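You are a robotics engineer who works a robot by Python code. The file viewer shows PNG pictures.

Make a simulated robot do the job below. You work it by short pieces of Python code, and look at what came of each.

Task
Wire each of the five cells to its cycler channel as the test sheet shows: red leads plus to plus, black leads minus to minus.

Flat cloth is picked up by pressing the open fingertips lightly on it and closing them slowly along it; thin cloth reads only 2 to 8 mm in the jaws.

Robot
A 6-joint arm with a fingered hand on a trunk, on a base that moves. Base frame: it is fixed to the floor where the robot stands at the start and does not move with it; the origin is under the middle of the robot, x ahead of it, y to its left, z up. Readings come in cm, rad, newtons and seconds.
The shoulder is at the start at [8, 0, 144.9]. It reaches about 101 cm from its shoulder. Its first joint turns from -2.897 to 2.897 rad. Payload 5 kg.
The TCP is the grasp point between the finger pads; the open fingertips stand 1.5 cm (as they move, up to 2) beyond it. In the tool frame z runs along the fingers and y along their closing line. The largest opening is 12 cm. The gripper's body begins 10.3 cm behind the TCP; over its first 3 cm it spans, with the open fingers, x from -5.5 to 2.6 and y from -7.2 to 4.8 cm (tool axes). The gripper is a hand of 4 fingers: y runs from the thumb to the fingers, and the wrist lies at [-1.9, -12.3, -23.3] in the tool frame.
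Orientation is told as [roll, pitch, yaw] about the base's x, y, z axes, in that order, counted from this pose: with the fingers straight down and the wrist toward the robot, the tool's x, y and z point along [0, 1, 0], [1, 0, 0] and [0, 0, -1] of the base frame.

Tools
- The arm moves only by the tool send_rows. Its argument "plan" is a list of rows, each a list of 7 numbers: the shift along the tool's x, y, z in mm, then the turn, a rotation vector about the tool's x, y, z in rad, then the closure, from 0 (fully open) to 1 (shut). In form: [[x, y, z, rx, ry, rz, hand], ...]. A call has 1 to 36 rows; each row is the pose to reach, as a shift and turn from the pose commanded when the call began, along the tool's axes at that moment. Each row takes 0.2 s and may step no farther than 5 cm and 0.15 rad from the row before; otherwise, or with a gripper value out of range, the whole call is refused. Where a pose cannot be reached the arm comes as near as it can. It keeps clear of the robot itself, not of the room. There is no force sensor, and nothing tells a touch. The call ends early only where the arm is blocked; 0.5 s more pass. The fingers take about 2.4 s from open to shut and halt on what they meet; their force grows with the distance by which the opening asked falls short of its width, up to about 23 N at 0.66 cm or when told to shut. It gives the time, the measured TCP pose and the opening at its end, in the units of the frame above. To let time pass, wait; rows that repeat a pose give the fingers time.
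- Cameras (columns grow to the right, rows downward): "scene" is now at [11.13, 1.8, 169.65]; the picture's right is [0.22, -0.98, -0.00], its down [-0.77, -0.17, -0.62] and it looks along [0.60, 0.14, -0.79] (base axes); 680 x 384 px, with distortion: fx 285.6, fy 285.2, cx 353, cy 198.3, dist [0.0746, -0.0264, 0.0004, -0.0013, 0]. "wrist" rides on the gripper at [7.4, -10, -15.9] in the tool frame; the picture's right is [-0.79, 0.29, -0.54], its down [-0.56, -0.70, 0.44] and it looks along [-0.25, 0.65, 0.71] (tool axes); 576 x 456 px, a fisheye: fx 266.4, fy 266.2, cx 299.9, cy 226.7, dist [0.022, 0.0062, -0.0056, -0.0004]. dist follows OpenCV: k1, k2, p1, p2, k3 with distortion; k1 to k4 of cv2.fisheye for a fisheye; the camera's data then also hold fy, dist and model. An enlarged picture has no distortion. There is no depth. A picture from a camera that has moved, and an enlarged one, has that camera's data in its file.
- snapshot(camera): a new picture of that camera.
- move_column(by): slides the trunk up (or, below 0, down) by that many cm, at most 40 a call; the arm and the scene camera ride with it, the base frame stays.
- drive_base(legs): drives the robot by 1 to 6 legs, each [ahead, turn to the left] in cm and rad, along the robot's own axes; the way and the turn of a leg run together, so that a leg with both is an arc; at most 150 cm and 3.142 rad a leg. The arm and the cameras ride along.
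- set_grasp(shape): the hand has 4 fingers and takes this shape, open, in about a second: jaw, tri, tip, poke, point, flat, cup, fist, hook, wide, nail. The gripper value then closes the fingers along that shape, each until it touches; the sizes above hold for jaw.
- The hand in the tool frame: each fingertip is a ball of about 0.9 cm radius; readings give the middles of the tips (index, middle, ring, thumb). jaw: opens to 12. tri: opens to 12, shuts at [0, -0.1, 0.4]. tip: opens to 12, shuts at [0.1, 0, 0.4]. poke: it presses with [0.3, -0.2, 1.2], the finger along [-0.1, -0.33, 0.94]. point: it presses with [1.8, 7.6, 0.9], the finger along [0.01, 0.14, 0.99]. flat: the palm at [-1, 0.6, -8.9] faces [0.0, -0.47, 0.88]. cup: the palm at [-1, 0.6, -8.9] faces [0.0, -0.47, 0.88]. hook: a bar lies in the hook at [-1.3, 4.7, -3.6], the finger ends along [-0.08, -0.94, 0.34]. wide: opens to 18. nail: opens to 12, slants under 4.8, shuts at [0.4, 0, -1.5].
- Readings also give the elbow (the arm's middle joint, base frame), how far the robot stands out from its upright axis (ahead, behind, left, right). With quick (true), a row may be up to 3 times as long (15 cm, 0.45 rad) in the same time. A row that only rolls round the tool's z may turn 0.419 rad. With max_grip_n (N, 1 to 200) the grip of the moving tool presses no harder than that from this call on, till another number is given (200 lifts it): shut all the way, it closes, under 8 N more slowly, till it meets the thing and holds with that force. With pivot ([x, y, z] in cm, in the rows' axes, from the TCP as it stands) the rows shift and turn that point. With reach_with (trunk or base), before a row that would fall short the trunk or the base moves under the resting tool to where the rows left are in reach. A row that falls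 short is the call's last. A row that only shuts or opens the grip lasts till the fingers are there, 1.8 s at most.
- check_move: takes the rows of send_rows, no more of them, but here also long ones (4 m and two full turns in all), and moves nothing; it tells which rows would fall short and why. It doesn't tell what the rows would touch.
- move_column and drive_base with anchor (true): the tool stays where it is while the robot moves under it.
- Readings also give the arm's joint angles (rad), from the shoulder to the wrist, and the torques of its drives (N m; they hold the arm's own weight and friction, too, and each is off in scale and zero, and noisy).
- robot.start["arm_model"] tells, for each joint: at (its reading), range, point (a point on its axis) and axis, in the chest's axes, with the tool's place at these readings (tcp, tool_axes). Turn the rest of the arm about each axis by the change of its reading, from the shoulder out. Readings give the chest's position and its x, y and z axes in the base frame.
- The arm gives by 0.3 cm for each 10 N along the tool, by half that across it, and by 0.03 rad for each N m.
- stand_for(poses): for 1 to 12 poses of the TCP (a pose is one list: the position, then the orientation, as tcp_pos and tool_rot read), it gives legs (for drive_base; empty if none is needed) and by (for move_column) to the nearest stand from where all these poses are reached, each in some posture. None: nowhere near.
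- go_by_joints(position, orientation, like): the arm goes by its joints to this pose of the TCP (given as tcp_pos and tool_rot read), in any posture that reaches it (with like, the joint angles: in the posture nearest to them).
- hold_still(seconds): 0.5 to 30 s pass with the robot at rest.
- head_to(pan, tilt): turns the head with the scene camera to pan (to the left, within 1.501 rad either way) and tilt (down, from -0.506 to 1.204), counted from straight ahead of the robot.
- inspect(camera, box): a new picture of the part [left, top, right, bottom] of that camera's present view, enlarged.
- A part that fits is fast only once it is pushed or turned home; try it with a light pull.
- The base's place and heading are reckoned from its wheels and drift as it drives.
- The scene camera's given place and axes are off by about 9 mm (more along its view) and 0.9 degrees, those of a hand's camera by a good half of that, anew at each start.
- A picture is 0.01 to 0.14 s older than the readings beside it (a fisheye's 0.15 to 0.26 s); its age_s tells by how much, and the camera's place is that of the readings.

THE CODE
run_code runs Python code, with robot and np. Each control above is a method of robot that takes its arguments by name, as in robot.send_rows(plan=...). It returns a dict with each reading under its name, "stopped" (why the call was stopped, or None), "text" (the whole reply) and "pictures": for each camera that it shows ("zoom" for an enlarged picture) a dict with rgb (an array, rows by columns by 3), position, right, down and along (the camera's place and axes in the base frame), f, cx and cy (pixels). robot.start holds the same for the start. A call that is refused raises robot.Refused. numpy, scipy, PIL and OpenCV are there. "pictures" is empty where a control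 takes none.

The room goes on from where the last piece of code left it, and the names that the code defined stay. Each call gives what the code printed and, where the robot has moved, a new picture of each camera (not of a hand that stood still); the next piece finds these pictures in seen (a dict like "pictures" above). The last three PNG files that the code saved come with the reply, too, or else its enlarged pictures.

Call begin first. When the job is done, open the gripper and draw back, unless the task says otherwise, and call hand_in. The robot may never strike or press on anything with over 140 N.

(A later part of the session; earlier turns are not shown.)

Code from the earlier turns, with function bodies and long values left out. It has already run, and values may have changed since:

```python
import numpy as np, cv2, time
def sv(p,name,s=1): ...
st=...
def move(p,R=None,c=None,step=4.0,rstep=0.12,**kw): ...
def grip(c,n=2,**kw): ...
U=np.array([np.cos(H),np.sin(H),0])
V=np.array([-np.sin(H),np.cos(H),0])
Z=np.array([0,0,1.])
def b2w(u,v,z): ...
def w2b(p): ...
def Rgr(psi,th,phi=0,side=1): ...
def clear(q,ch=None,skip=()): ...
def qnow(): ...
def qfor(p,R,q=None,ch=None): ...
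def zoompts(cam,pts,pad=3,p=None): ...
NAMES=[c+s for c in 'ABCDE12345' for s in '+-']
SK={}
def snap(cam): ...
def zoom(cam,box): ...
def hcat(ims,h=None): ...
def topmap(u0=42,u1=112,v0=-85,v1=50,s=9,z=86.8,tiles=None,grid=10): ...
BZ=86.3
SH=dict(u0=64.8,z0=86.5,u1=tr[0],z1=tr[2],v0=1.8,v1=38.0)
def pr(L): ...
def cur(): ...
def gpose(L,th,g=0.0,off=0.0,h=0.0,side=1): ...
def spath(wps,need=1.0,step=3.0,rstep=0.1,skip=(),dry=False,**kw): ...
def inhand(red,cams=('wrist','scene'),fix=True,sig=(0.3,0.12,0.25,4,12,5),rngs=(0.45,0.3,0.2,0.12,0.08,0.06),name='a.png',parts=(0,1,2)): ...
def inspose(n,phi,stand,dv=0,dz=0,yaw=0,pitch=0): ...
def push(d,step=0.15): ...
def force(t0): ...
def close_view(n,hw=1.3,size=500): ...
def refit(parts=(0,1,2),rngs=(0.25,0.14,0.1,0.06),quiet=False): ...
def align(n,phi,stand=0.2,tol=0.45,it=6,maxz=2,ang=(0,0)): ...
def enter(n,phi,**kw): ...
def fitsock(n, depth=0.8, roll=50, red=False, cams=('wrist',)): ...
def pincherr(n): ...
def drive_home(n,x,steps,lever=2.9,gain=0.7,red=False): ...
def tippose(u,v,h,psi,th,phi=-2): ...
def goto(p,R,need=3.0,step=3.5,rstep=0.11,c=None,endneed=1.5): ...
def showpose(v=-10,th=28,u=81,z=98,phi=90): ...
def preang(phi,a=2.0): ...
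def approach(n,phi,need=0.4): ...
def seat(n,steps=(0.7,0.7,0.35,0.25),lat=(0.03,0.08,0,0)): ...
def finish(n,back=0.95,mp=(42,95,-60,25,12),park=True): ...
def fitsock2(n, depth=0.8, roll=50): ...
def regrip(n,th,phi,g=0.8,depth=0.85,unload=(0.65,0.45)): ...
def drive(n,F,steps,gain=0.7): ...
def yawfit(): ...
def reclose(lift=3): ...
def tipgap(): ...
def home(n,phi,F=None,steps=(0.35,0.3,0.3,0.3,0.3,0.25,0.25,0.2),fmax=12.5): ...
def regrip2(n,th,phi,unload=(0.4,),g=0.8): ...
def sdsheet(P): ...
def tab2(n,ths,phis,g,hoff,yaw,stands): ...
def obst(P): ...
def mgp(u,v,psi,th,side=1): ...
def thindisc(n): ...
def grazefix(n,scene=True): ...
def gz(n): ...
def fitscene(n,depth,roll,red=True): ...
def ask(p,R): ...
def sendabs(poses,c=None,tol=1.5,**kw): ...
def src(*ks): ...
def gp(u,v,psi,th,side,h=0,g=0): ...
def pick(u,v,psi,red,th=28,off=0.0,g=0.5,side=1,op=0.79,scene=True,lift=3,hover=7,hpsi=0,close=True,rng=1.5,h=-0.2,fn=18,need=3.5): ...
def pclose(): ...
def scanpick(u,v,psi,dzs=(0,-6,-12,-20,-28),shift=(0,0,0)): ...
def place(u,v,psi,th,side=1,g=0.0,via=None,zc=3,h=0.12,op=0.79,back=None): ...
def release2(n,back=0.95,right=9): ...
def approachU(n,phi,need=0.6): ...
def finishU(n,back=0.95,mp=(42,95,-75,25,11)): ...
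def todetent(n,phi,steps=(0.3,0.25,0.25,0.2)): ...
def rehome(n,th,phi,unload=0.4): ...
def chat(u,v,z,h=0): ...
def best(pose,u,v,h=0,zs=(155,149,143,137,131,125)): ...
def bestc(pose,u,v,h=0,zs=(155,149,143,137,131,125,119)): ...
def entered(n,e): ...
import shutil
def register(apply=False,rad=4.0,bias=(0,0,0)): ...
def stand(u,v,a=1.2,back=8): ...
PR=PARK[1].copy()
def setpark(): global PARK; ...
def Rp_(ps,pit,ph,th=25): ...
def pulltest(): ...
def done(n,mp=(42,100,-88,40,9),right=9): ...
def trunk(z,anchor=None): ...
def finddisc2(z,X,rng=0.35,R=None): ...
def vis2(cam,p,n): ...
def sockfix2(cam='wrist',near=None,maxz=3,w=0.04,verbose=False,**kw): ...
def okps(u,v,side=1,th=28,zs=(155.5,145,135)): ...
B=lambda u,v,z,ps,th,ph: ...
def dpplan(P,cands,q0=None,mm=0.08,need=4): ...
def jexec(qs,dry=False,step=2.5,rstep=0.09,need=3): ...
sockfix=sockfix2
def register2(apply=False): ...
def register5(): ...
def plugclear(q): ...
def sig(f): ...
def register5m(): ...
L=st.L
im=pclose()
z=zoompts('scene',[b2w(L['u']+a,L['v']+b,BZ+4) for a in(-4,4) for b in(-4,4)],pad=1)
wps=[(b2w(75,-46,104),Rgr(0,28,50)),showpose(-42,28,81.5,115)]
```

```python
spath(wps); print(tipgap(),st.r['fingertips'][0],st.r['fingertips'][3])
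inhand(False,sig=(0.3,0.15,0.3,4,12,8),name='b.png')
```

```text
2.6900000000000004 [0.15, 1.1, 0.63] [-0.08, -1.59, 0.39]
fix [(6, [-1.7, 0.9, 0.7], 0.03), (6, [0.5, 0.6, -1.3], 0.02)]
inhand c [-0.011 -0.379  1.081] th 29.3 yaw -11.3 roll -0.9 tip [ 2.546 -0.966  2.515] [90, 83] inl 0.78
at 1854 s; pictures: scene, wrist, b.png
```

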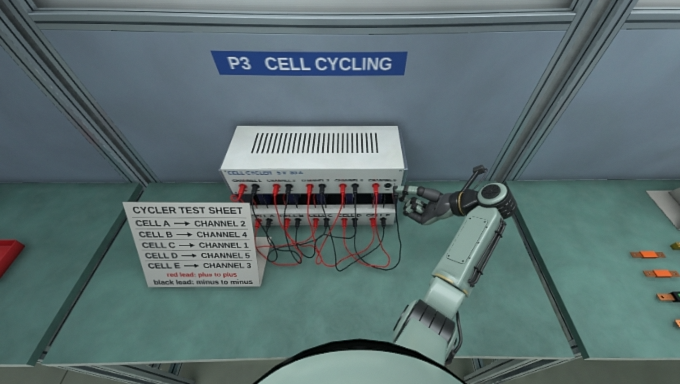

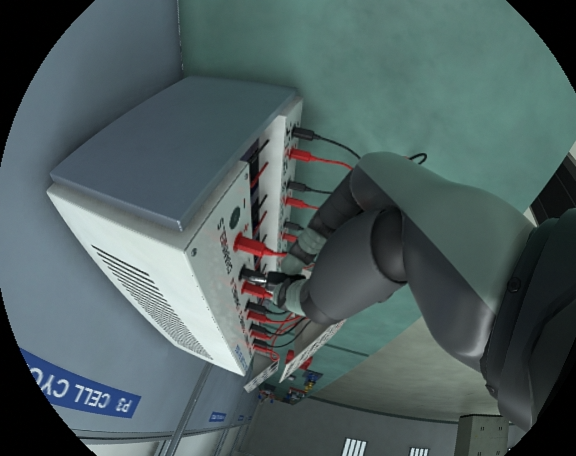

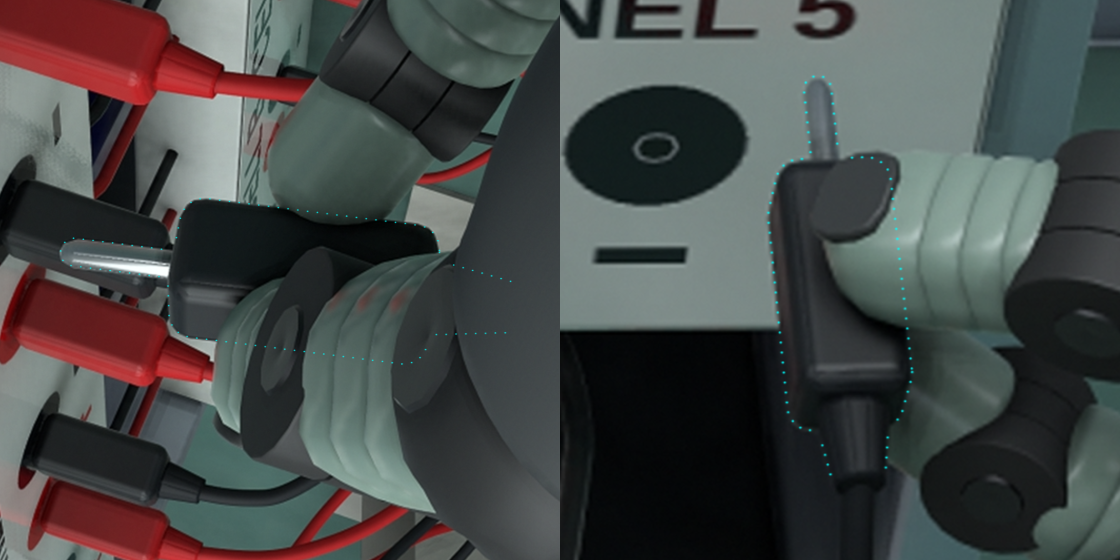

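```python
n='5-'; an=preang(72)
spath([inspose(n,72,2.0,dv=-3,dz=1.5,yaw=an[0],pitch=an[1]),inspose(n,72,0.7,yaw=an[0],pitch=an[1]),inspose(n,72,-0.9)],need=0.6,step=2,dry=True)
print(plugclear(qfor(*inspose(n,72,-0.9))[0]))
e=approachU(n,72); shutil.copy('a.png','b.png'); print(e,force(st.t0),tipgap(),entered(n,e))
```

```text
7 (np.float64(0.0927811262608087), np.float64(0.10163005902295863)) {'bench': (20.2, 'middle', 6), 'cycler': (1.3, 'tips', 6), 'wall': (23.4, 'cam', 6), 'sheet': (41.7, 'tips', 5), 'strut': (49.0, 'tips', 5)}
(2.6, '5+', 'tips')
  refit x mm [0.36 0.37 0.45] tip shift [ 0.62  0.63 -0.11] [76] inl 0.96
  tip err mm [-6.39 -0.08 -0.61] ang [-1.  -2.5] 5-5+E-E+ rms 0.01
  refit x mm [ 0.2  -0.02  0.64] tip shift [ 0.4   0.49 -0.12] [76] inl 0.99
  tip err mm [-2.26 -2.   -0.13] ang [-1.8 -2.4] 5-5+E-E+ rms 0.02
  tip err mm [-1.97 -0.01  0.21] ang [-1.8 -2.4] 5-5+E-E+ rms 0.04
  refit x mm [-0.28 -0.   -0.05] tip shift [-0.27  0.   -0.11] [42] inl 1.00
entered [ 2.748 -0.719  0.745] [-1.76  -2.411] F [ 1.096 -0.919  1.39 ]
[ 2.748 -0.719  0.745] [ 1.094 -0.919  1.391] 2.74 False
at 1860 s; pictures: scene, wrist, a.png, b.png
```

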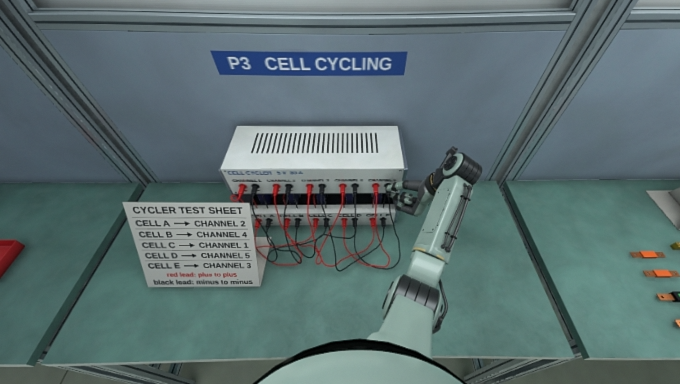

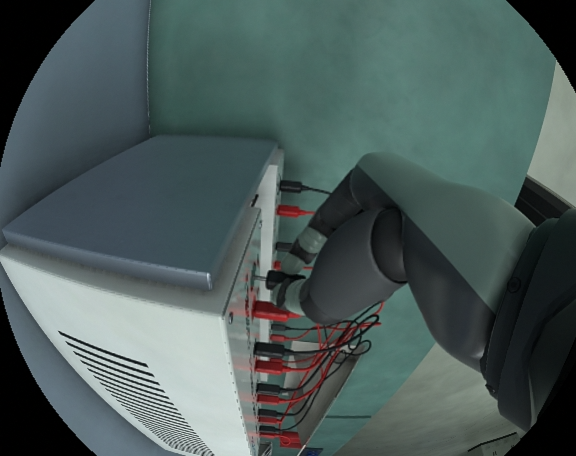

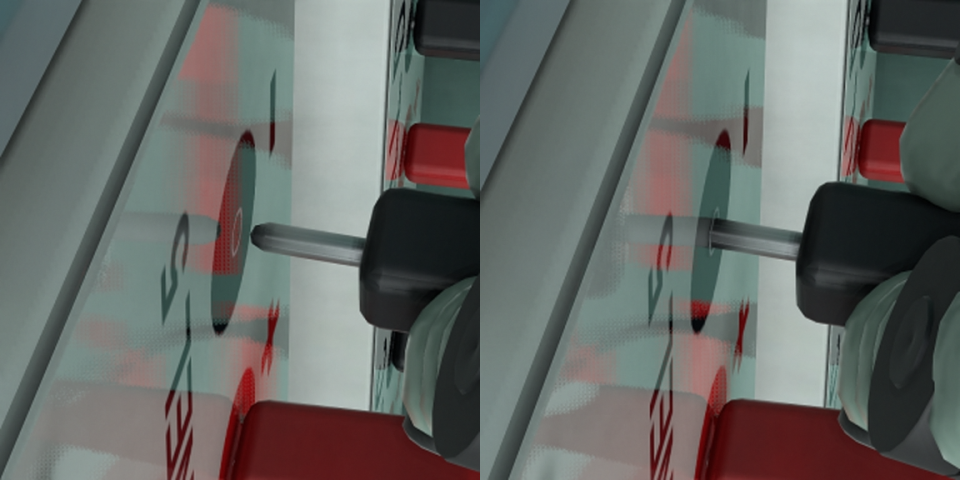

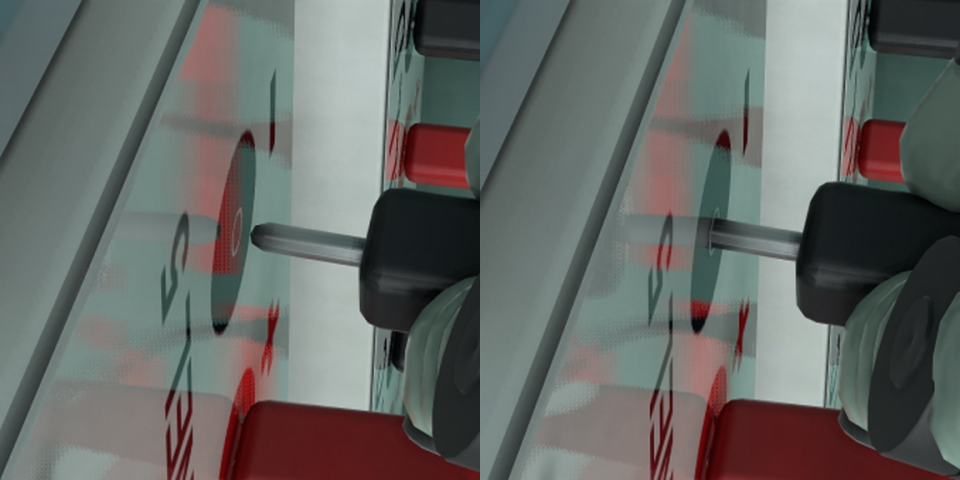

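```python
print(todetent(n,72))
```

```text
5- depth mm 2.9 tilt 3.1 roll 69.2 [40] inl 0.98
   5- depth mm 4.3 tilt 1.1 roll 71.2 [60] inl 0.87
   push 0.3 lat [-0.6 -1.3] F [ 3.2 -0.2  0.1] 4 [0.22, 1.17, 0.69] [-0.23, -1.51, 0.34]
   5- depth mm 6.0 tilt 1.1 roll 72.9 [38] inl 1.00
   push 0.25 lat [-0.1 -0.5] F [ 3.5  0.4 -0.7] 4 [0.25, 1.12, 0.63] [-0.23, -1.51, 0.34]
   5- depth mm 7.4 tilt -0.3 roll 71.7 [40] inl 0.98
   push 0.25 lat [ 0.3 -0.9] F [ 5.4  0.6 -0.5] 4 [0.25, 1.12, 0.63] [-0.23, -1.51, 0.34]
   5- depth mm 8.2 tilt -1.4 roll 69.2 [59] inl 0.77
   push 0.2 lat [ 0.4 -0.2] F [8.  0.8 0.1] 2 [0.22, 1.15, 0.61] [-0.35, -1.37, 0.28]
gap 2.74 2.52
0.8170410519970532
at 1863 s; pictures: scene, wrist, a.png
```

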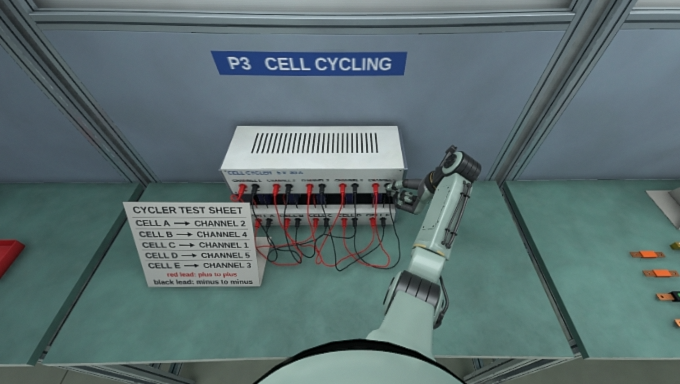

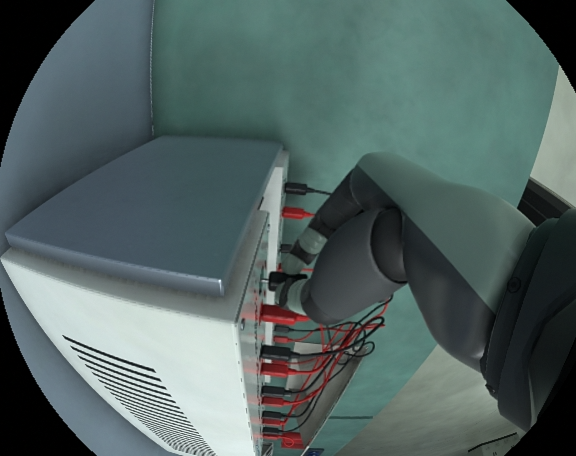

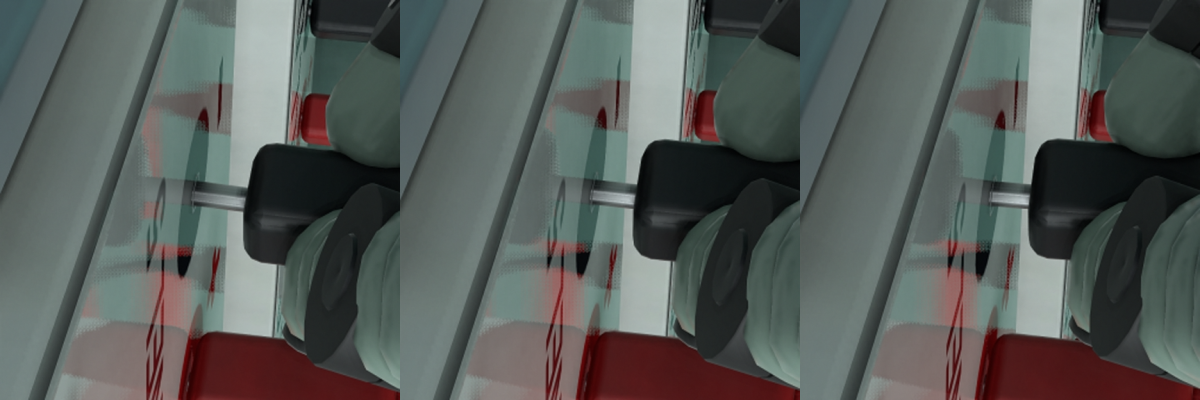

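```python
print(rehome(n,31,72,unload=0.35))
```

```text
unloaded [4.155 0.142 0.053]
unloaded [-0.021 -0.578  0.496]
   5- depth mm 8.5 tilt -1.0 roll 71.2 [57] inl 0.97
regrip err [-0.488 -0.138 -0.46 ]
   5- depth mm 8.4 tilt -1.6 roll 70.0 [73] inl 0.93
2.64 [ 0.675 -0.261  0.786]
   5- depth mm 8.3 tilt -3.4 roll 68.6 [74] inl 0.83
   push 0.35 lat [0.3 0.5] F [3.7 0.8 2. ] 4 [0.19, 1.27, 0.34] [-0.13, -1.43, 0.26]
   5- depth mm 8.4 tilt -3.2 roll 68.7 [73] inl 0.84
   push 0.3 lat [0.8 0.8] F [7.8 0.1 3. ] 4 [0.22, 1.17, 0.5] [-0.13, -1.43, 0.26]
   5- depth mm 9.5 tilt -2.3 roll 68.4 [72] inl 0.75
   push 0.3 lat [0.9 0.7] F [13.   2.2  2.1] 4 [0.22, 1.17, 0.5] [-0.13, -1.43, 0.26]
   5- depth mm 13.8 tilt -0.7 roll 70.0 [66] inl 0.94
   push 0.3 lat [0.6 0.4] F [14.2  2.5  2.1] 4 [0.22, 1.17, 0.5] [-0.13, -1.43, 0.26]
RESULT home
home
at 1873 s; pictures: scene, wrist, b.png, a.png
```

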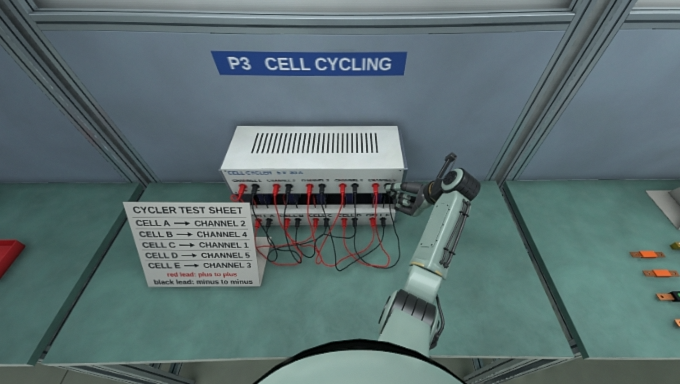

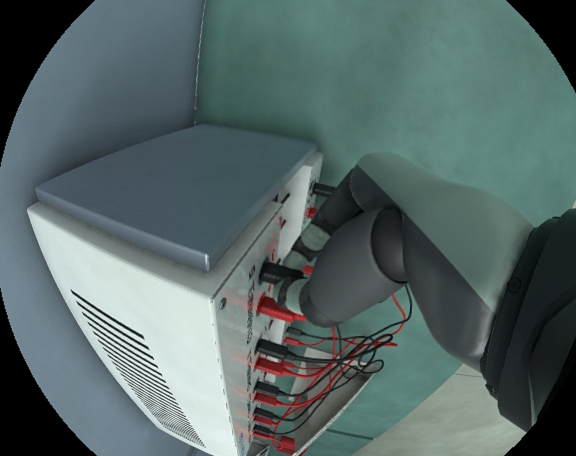

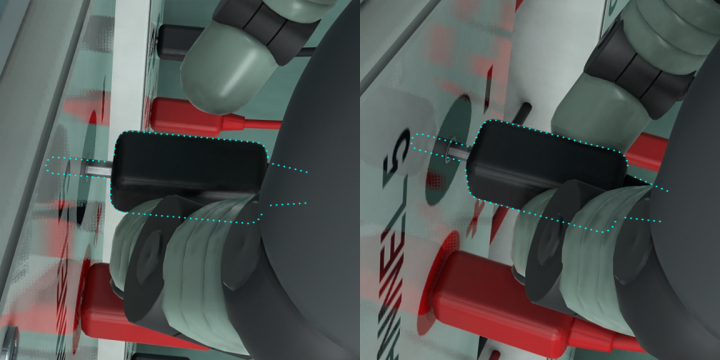

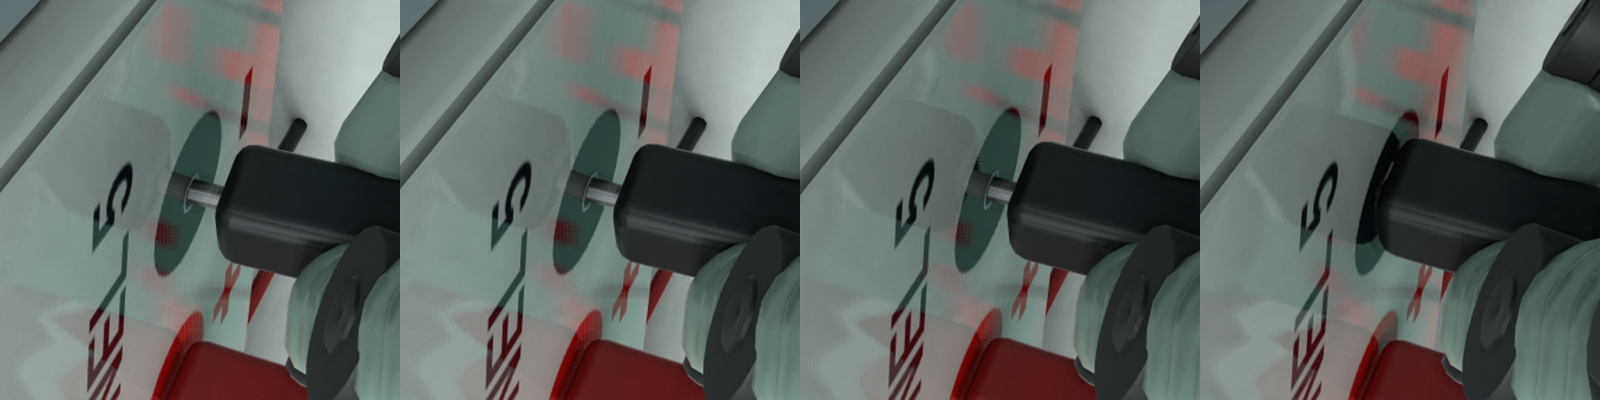

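```python
push(0.1); print(force(st.t0)); done(n,mp=(55,110,-60,40,12))
```

```text
[14.804  1.694  2.566]
push to pull N [14.8, 3.1, -0.4, -2.8]
at 1884 s; pictures: scene, wrist, a.png, b.png
```

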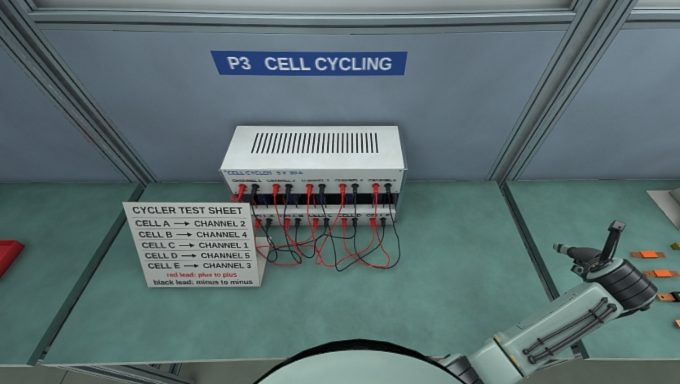

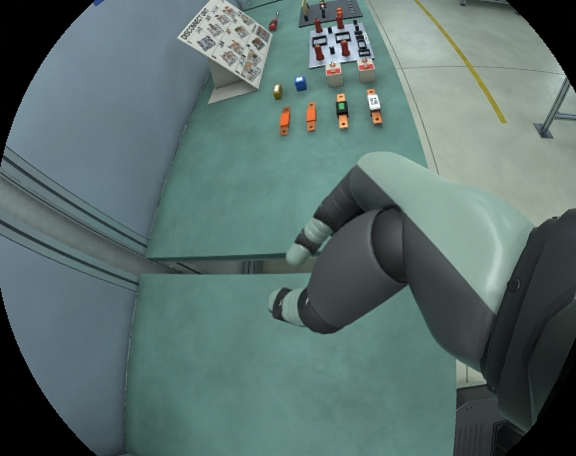

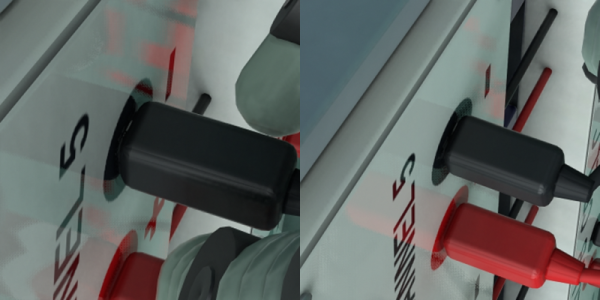

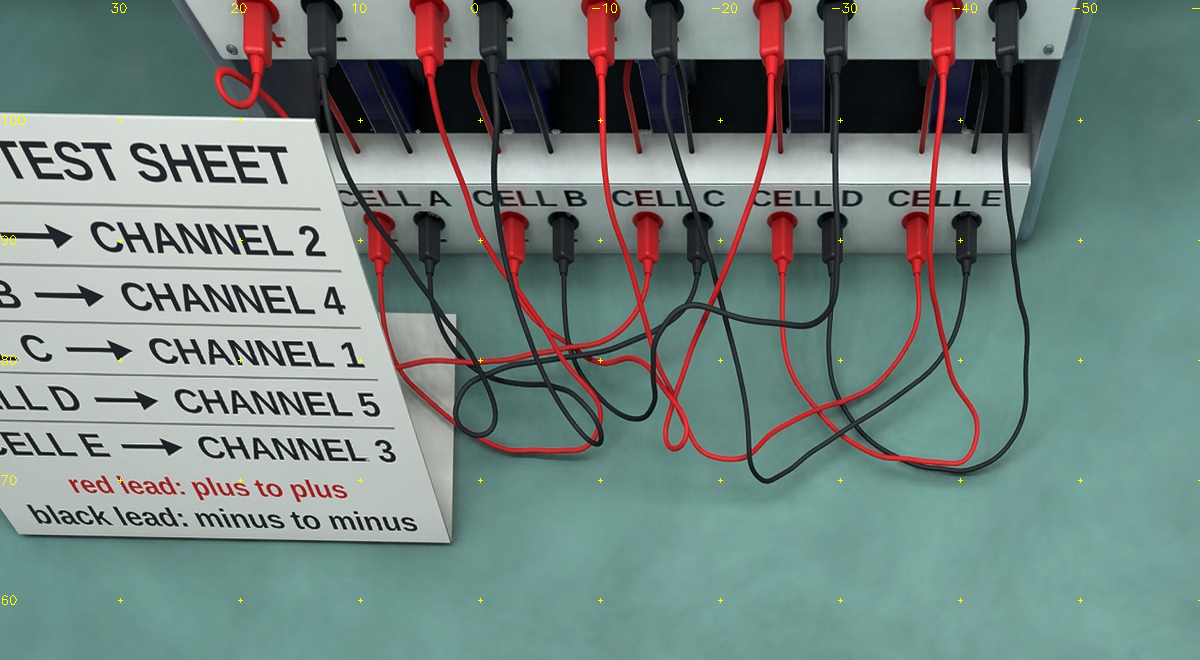

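```python
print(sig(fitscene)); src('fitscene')
sockfix(maxz=4)
p=snap('scene'); rows=[]
for gs in ('12345','ABCDE'):
    ims=[]
    for g in gs:
        z=zoompts('scene',[SK[g+s]+V*a+Z*b-U*c for s in '+-' for a in(-1.5,1.5) for b in(-1,3) for c in (0,5)],pad=1,p=p)
        im=z['rgb']; h,w=im.shape[:2]; ims.append(im[:,w//2-h//2:w//2+h//2])
    rows.append(hcat(ims,380))
sv(np.vstack(rows),'a.png')
```

```text
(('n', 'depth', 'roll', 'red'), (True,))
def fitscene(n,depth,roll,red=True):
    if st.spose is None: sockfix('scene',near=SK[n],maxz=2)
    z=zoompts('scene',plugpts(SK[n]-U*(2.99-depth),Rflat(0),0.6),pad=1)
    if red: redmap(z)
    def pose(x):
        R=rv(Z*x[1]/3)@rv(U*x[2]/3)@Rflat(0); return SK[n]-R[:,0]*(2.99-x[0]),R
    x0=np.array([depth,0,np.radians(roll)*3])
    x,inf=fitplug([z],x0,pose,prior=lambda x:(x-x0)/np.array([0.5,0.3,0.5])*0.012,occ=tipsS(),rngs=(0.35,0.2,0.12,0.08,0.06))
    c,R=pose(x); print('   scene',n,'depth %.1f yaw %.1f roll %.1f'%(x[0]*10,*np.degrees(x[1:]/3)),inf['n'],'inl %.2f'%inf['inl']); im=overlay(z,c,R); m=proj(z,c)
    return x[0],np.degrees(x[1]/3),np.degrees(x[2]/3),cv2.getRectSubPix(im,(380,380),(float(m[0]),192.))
at 1884 s; pictures: a.png
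```

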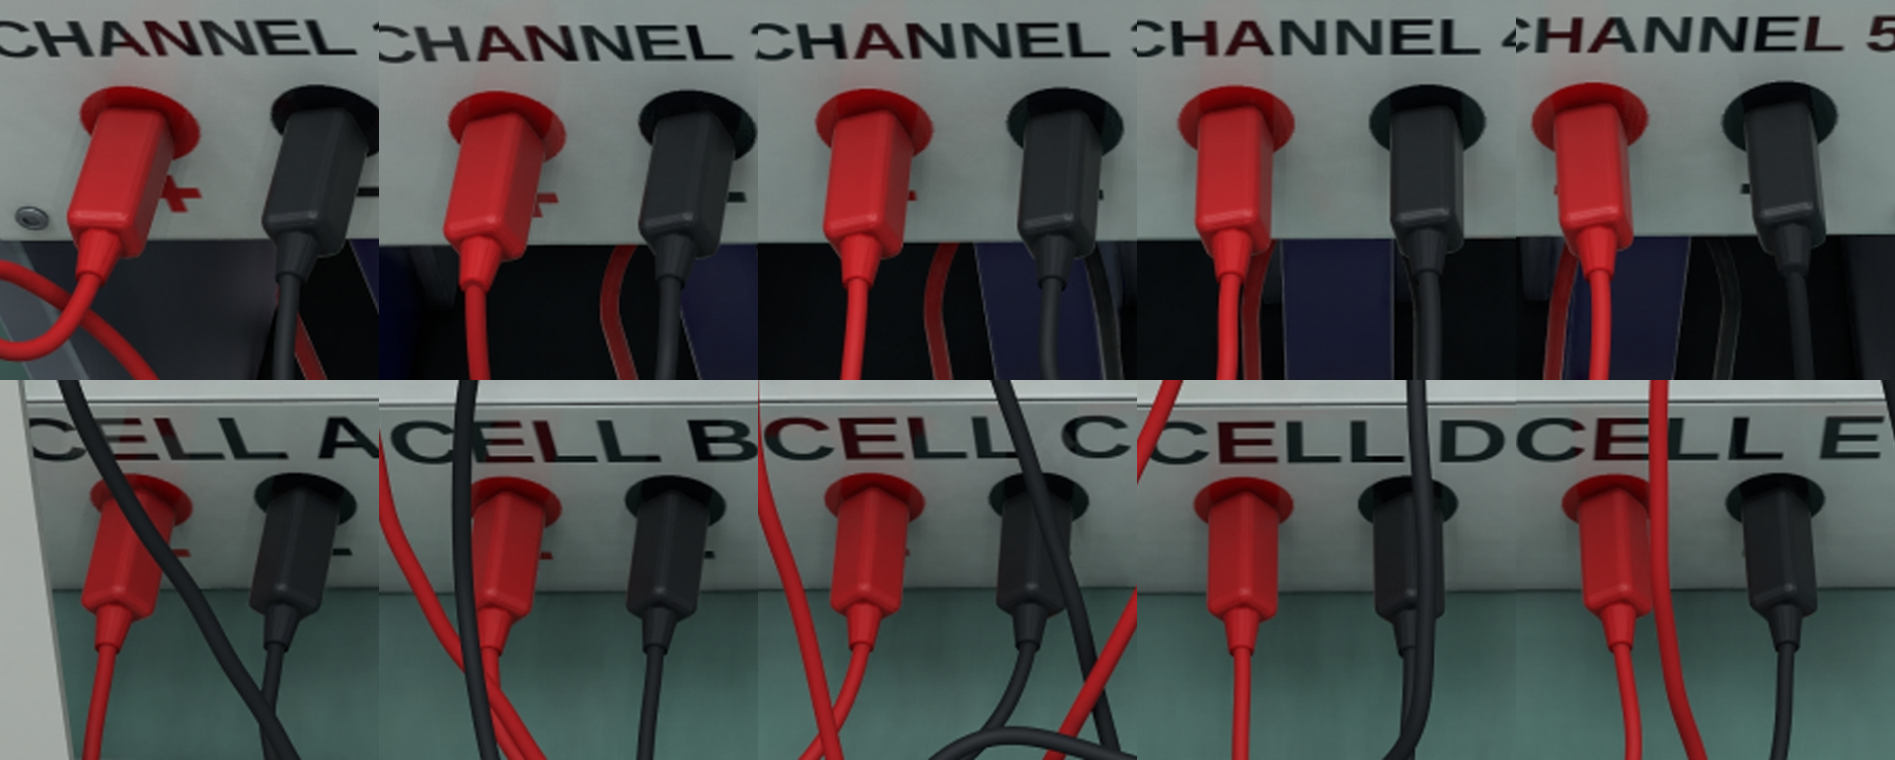

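```python
out={}
for n in NAMES:
    try:
        r=fitscene(n,1.2,70 if n[0] in '12345' else 0,n[1]=='+') 
        out[n]=r
    except Exception as ex: print(n,ex)
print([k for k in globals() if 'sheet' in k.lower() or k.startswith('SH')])
```

```text
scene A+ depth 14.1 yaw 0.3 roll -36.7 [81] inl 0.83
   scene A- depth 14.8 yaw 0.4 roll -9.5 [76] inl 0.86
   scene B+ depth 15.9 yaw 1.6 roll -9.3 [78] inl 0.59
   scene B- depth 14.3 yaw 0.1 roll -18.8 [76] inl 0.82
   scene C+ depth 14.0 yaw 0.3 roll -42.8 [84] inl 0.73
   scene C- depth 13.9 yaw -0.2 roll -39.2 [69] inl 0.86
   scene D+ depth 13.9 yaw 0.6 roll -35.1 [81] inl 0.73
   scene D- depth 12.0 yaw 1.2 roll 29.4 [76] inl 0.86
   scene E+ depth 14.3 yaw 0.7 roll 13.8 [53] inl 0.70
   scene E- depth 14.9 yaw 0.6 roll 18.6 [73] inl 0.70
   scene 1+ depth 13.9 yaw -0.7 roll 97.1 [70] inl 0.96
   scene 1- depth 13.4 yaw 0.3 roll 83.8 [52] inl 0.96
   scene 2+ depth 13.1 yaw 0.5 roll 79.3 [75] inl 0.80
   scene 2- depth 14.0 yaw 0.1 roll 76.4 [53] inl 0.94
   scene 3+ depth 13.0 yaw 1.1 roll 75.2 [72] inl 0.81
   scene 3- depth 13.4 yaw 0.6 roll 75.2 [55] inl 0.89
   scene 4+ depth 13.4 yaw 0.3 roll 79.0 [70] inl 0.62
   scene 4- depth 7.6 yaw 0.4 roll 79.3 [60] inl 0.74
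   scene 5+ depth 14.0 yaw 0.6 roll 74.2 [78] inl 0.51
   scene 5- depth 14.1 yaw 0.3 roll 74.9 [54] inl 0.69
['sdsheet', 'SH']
at 1884 s; pictures: 4908_zoom.png, 4910_zoom.png, 4912_zoom.png
```

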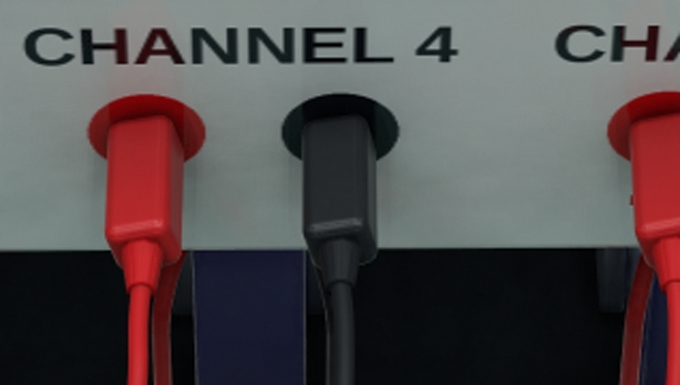

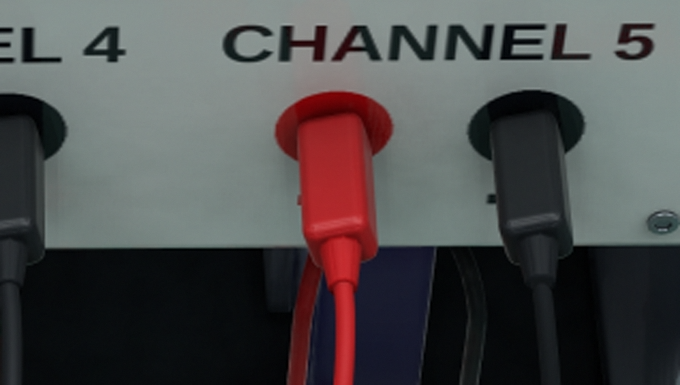

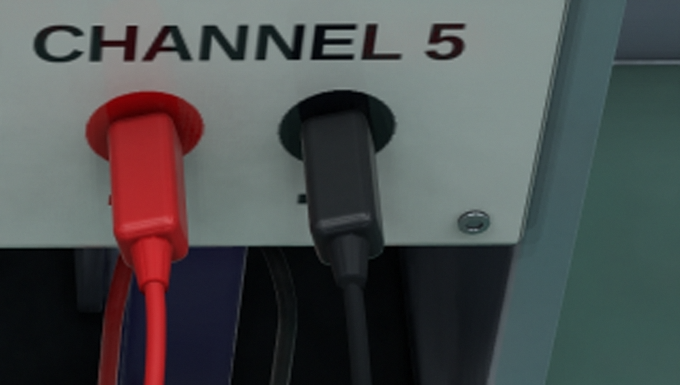

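```python
CAMT=np.array([7.4,-10,-15.9])
def campos(p,R): return p+R@CAMT
for th,phi,u,v,z in [(28,72,85,-47,113),(22,72,84,-47,113),(18,72,83,-47,113),(18,60,83,-40,117),(18,45,83,-30,118),(15,45,82,-25,118),(15,30,82,-25,118),(10,30,80,-25,118),(10,15,80,-25,118)]:
    p,R=b2w(u,v,z),Rgr(0,th,phi); q,m=qfor(p,R)[:2]
    print(th,phi,u,v,z,'cam',np.round(w2b(campos(p,R)),1),round(m,2),None if q is None else (clear(q),plugclear(q)))
```

```text
28 72 85 -47 113 cam [ 84.1 -60.6 127.9] 0.2 ({'bench': (22.7, 'ring'), 'cycler': (3.2, 'tips'), 'wall': (25.4, 'tips'), 'sheet': (47.5, 'tips'), 'strut': (55.3, 'tips')}, (5.6, '5-', 'tips'))
22 72 84 -47 113 cam [ 84.9 -60.6 127.9] 0.14 ({'bench': (22.8, 'ring'), 'cycler': (4.2, 'tips'), 'wall': (25.6, 'cam'), 'sheet': (47.4, 'tips'), 'strut': (55.1, 'tips')}, (5.6, '5-', 'tips'))
18 72 83 -47 113 cam [ 85.1 -60.5 127.9] 0.09 ({'bench': (22.9, 'ring'), 'cycler': (5.2, 'tips'), 'wall': (25.3, 'cam'), 'sheet': (47.3, 'tips'), 'strut': (55.0, 'tips')}, (5.7, '5-', 'tips'))
18 60 83 -40 117 cam [ 85.1 -50.1 134.4] -0.02 ({'bench': (27.5, 'tips'), 'cycler': (5.0, 'tips'), 'wall': (25.3, 'cam'), 'sheet': (40.3, 'tips'), 'strut': (48.7, 'tips')}, (3.6, '5-', 'tips'))
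18 45 83 -30 118 cam [ 85.1 -35.2 137.4] -0.08 ({'bench': (28.1, 'upper'), 'cycler': (5.0, 'tips'), 'wall': (25.3, 'cam'), 'sheet': (30.2, 'tips'), 'strut': (39.1, 'tips')}, (5.1, '4-', 'tips'))
15 45 82 -25 118 cam [ 85.  -30.1 137.3] -0.13 ({'bench': (28.0, 'upper'), 'cycler': (6.0, 'tips'), 'wall': (25.3, 'cam'), 'sheet': (25.2, 'tips'), 'strut': (34.3, 'tips')}, (5.2, '4+', 'tips'))
15 30 82 -25 118 cam [ 85. -25. 138.] -0.15 ({'bench': (28.4, 'upper'), 'cycler': (6.0, 'tips'), 'wall': (25.3, 'cam'), 'sheet': (24.9, 'tips'), 'strut': (33.8, 'tips')}, (5.6, '4+', 'tips'))
10 30 80 -25 118 cam [ 84.5 -24.8 137.7] -0.23 ({'bench': (28.5, 'upper'), 'cycler': (7.9, 'tips'), 'wall': (25.7, 'cam'), 'sheet': (24.7, 'tips'), 'strut': (33.4, 'tips')}, (6.5, '4+', 'tips'))
10 15 80 -25 118 cam [ 84.5 -19.7 137. ] -0.2 ({'bench': (28.6, 'upper'), 'cycler': (8.0, 'tips'), 'wall': (25.7, 'cam'), 'sheet': (24.3, 'tips'), 'strut': (33.1, 'tips')}, (6.9, '4+', 'tips'))
at 1884 s; pictures: none, as the robot has not moved
```

```python
goto(b2w(78,-53,114),Rgr(0,26,72),need=5)
spath([(b2w(84,-49,113),Rgr(0,24,72))],need=3)
sockfix(maxz=3)
ims=[close_view(n,2.5,450) for n in('4-','4+','D-','D+')]
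sv(hcat(ims,450),'a.png')
```

```text
at 1888 s; pictures: scene, wrist, a.png
```

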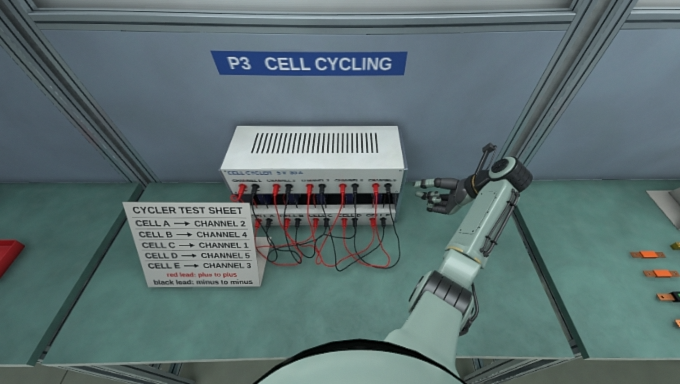

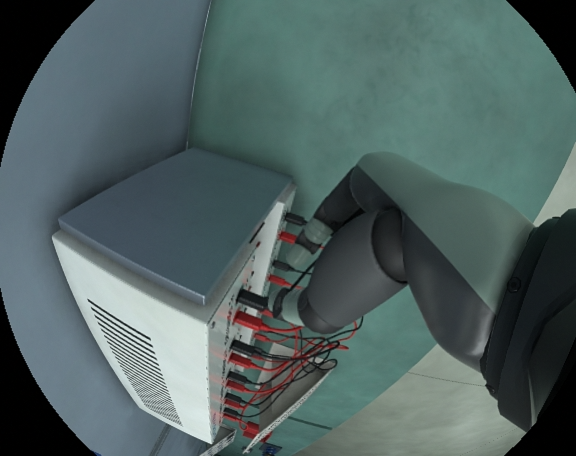

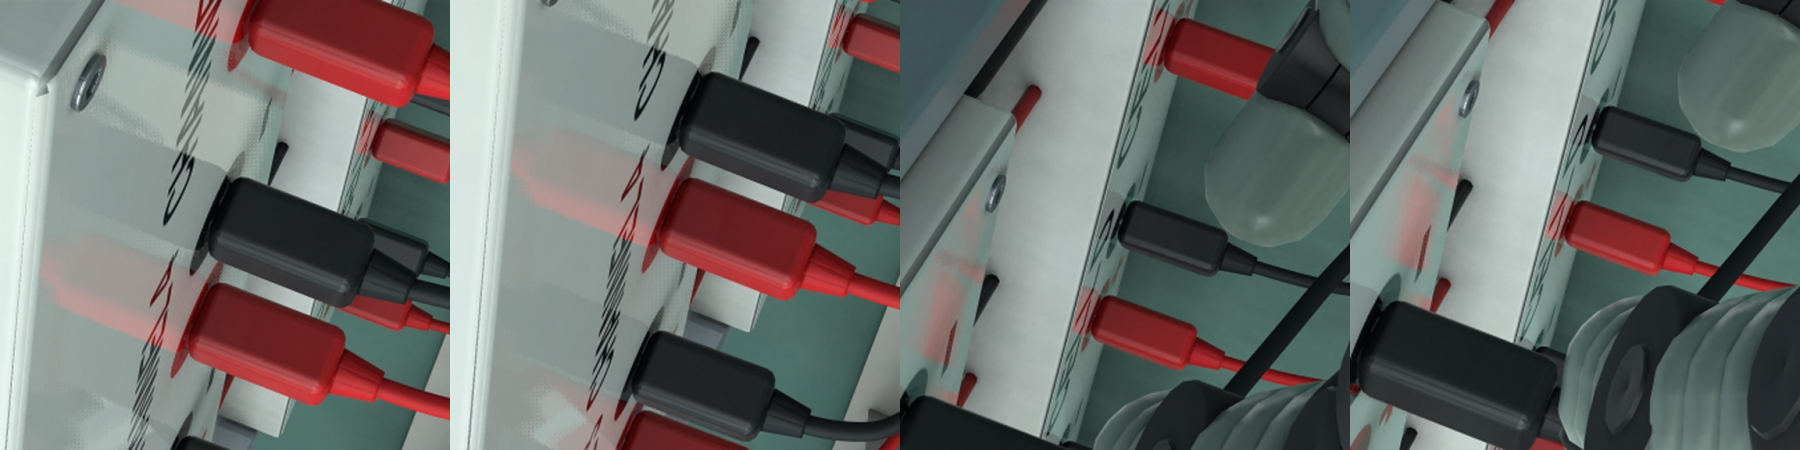

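```python
r1=hcat([close_view(n,1.3,380) for n in('D-','D+','E+','E-','5+')],380)
r2=hcat([close_view(n,2.2,380) for n in('3+','2-','2+','1-','1+')],380)
sv(np.vstack([r1,r2]),'a.png'); print(SH)
```

```text
{'u0': 64.8, 'z0': 86.5, 'u1': np.float64(79.62653667556314), 'z1': np.float64(112.7092393976274), 'v0': 1.95, 'v1': 38.0}
at 1888 s; pictures: a.png
```

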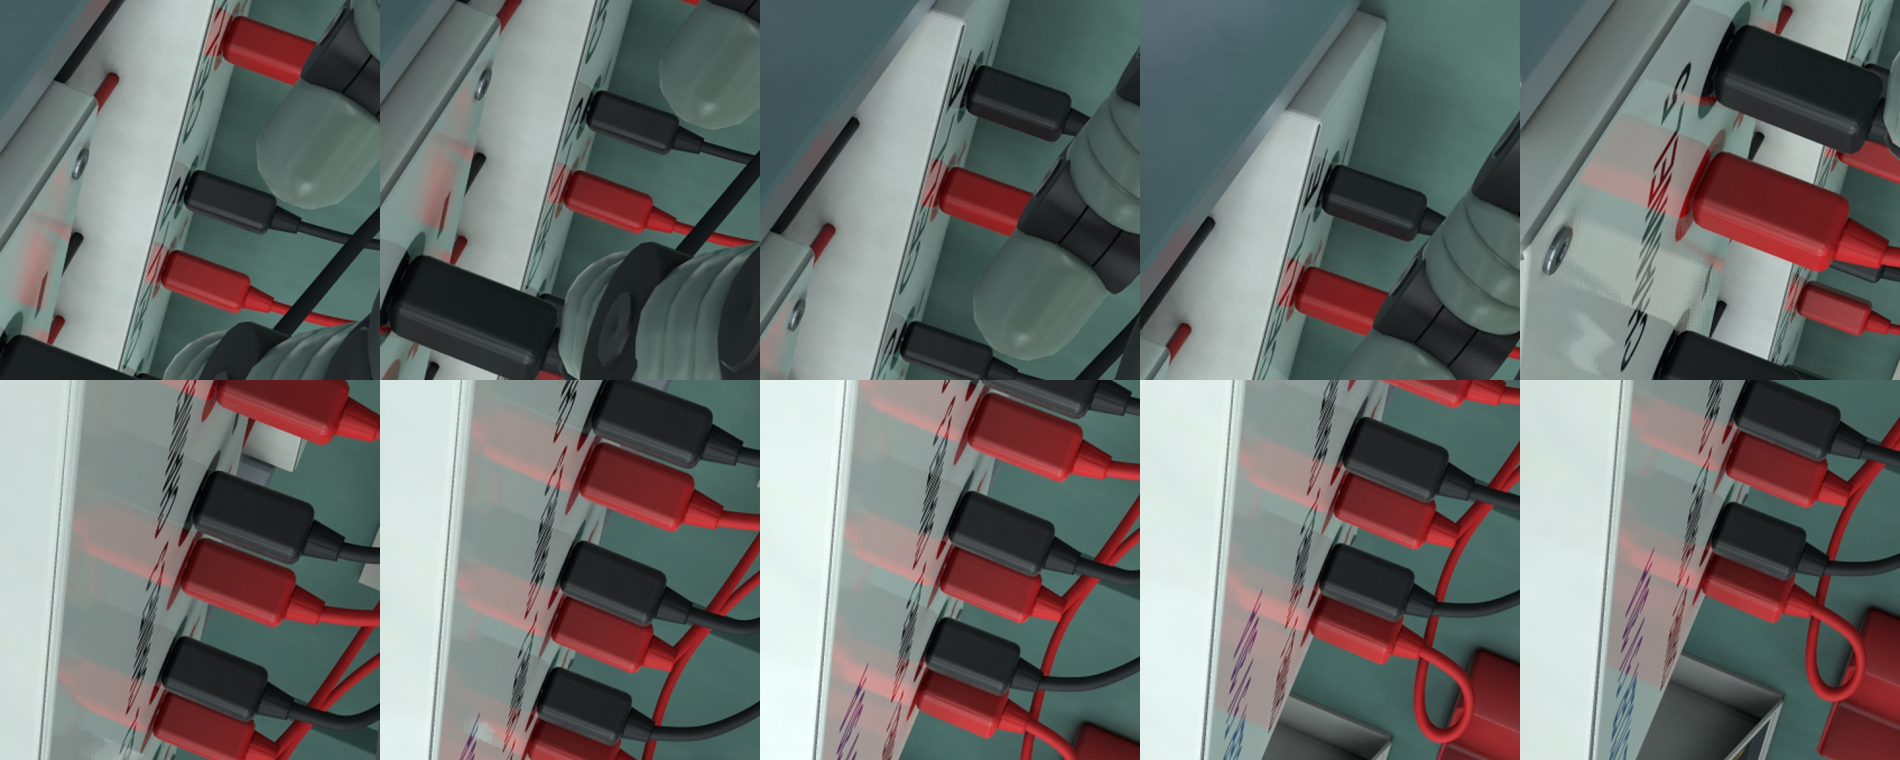

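```python
spath([(b2w(77,-55,114),Rgr(0,26,72))],need=3)
goto(b2w(60,-72,112),PR,need=5)
grip(0.0,max_grip_n=200); print(st.r['finger_gap'],w2b(cur()[0]),clear(qnow()))
p=snap('scene')
z1=zoompts('scene',[b2w(u,v,z) for u,z in((70,86.3),(89,113)) for v in(14,-14)],pad=1,p=p)
z2=zoompts('scene',[b2w(u,v,z) for u,z in((70,86.3),(89,113)) for v in(-14,-46)],pad=1,p=p)
sv(topmap(66,116,-50,24,20),'a.png')
```

```text
10.74 [ 59.958 -71.982 112.022] {'bench': (23.8, 'tips'), 'cycler': (36.9, 'tips'), 'wall': (50.0, 'tips'), 'sheet': (52.4, 'upper'), 'strut': (57.8, 'upper')}
at 1902 s; pictures: scene, wrist, a.png
```

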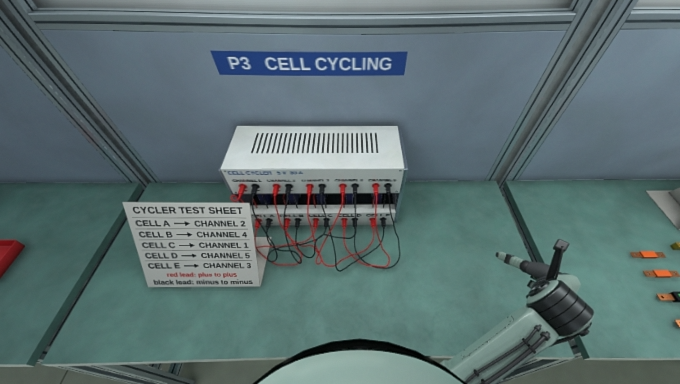

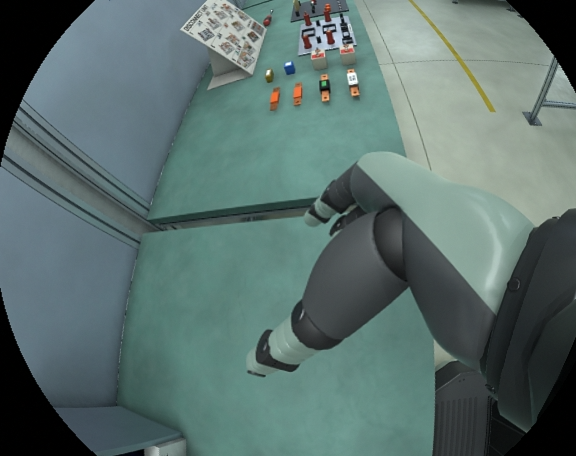

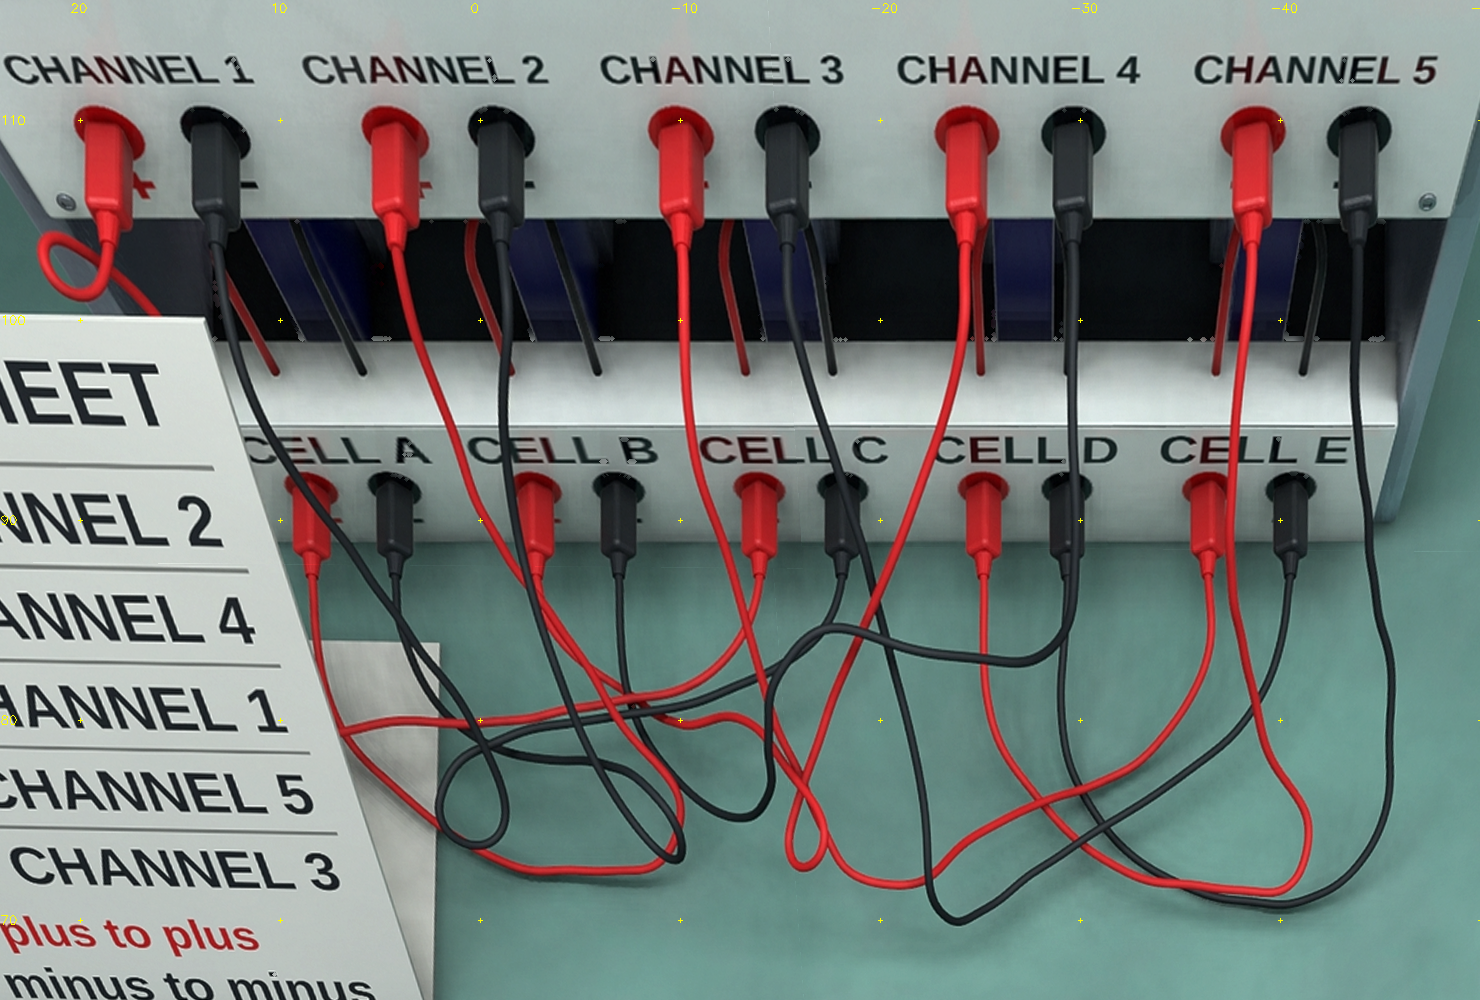

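Request:
hand_in()

```text
Handed in.
```

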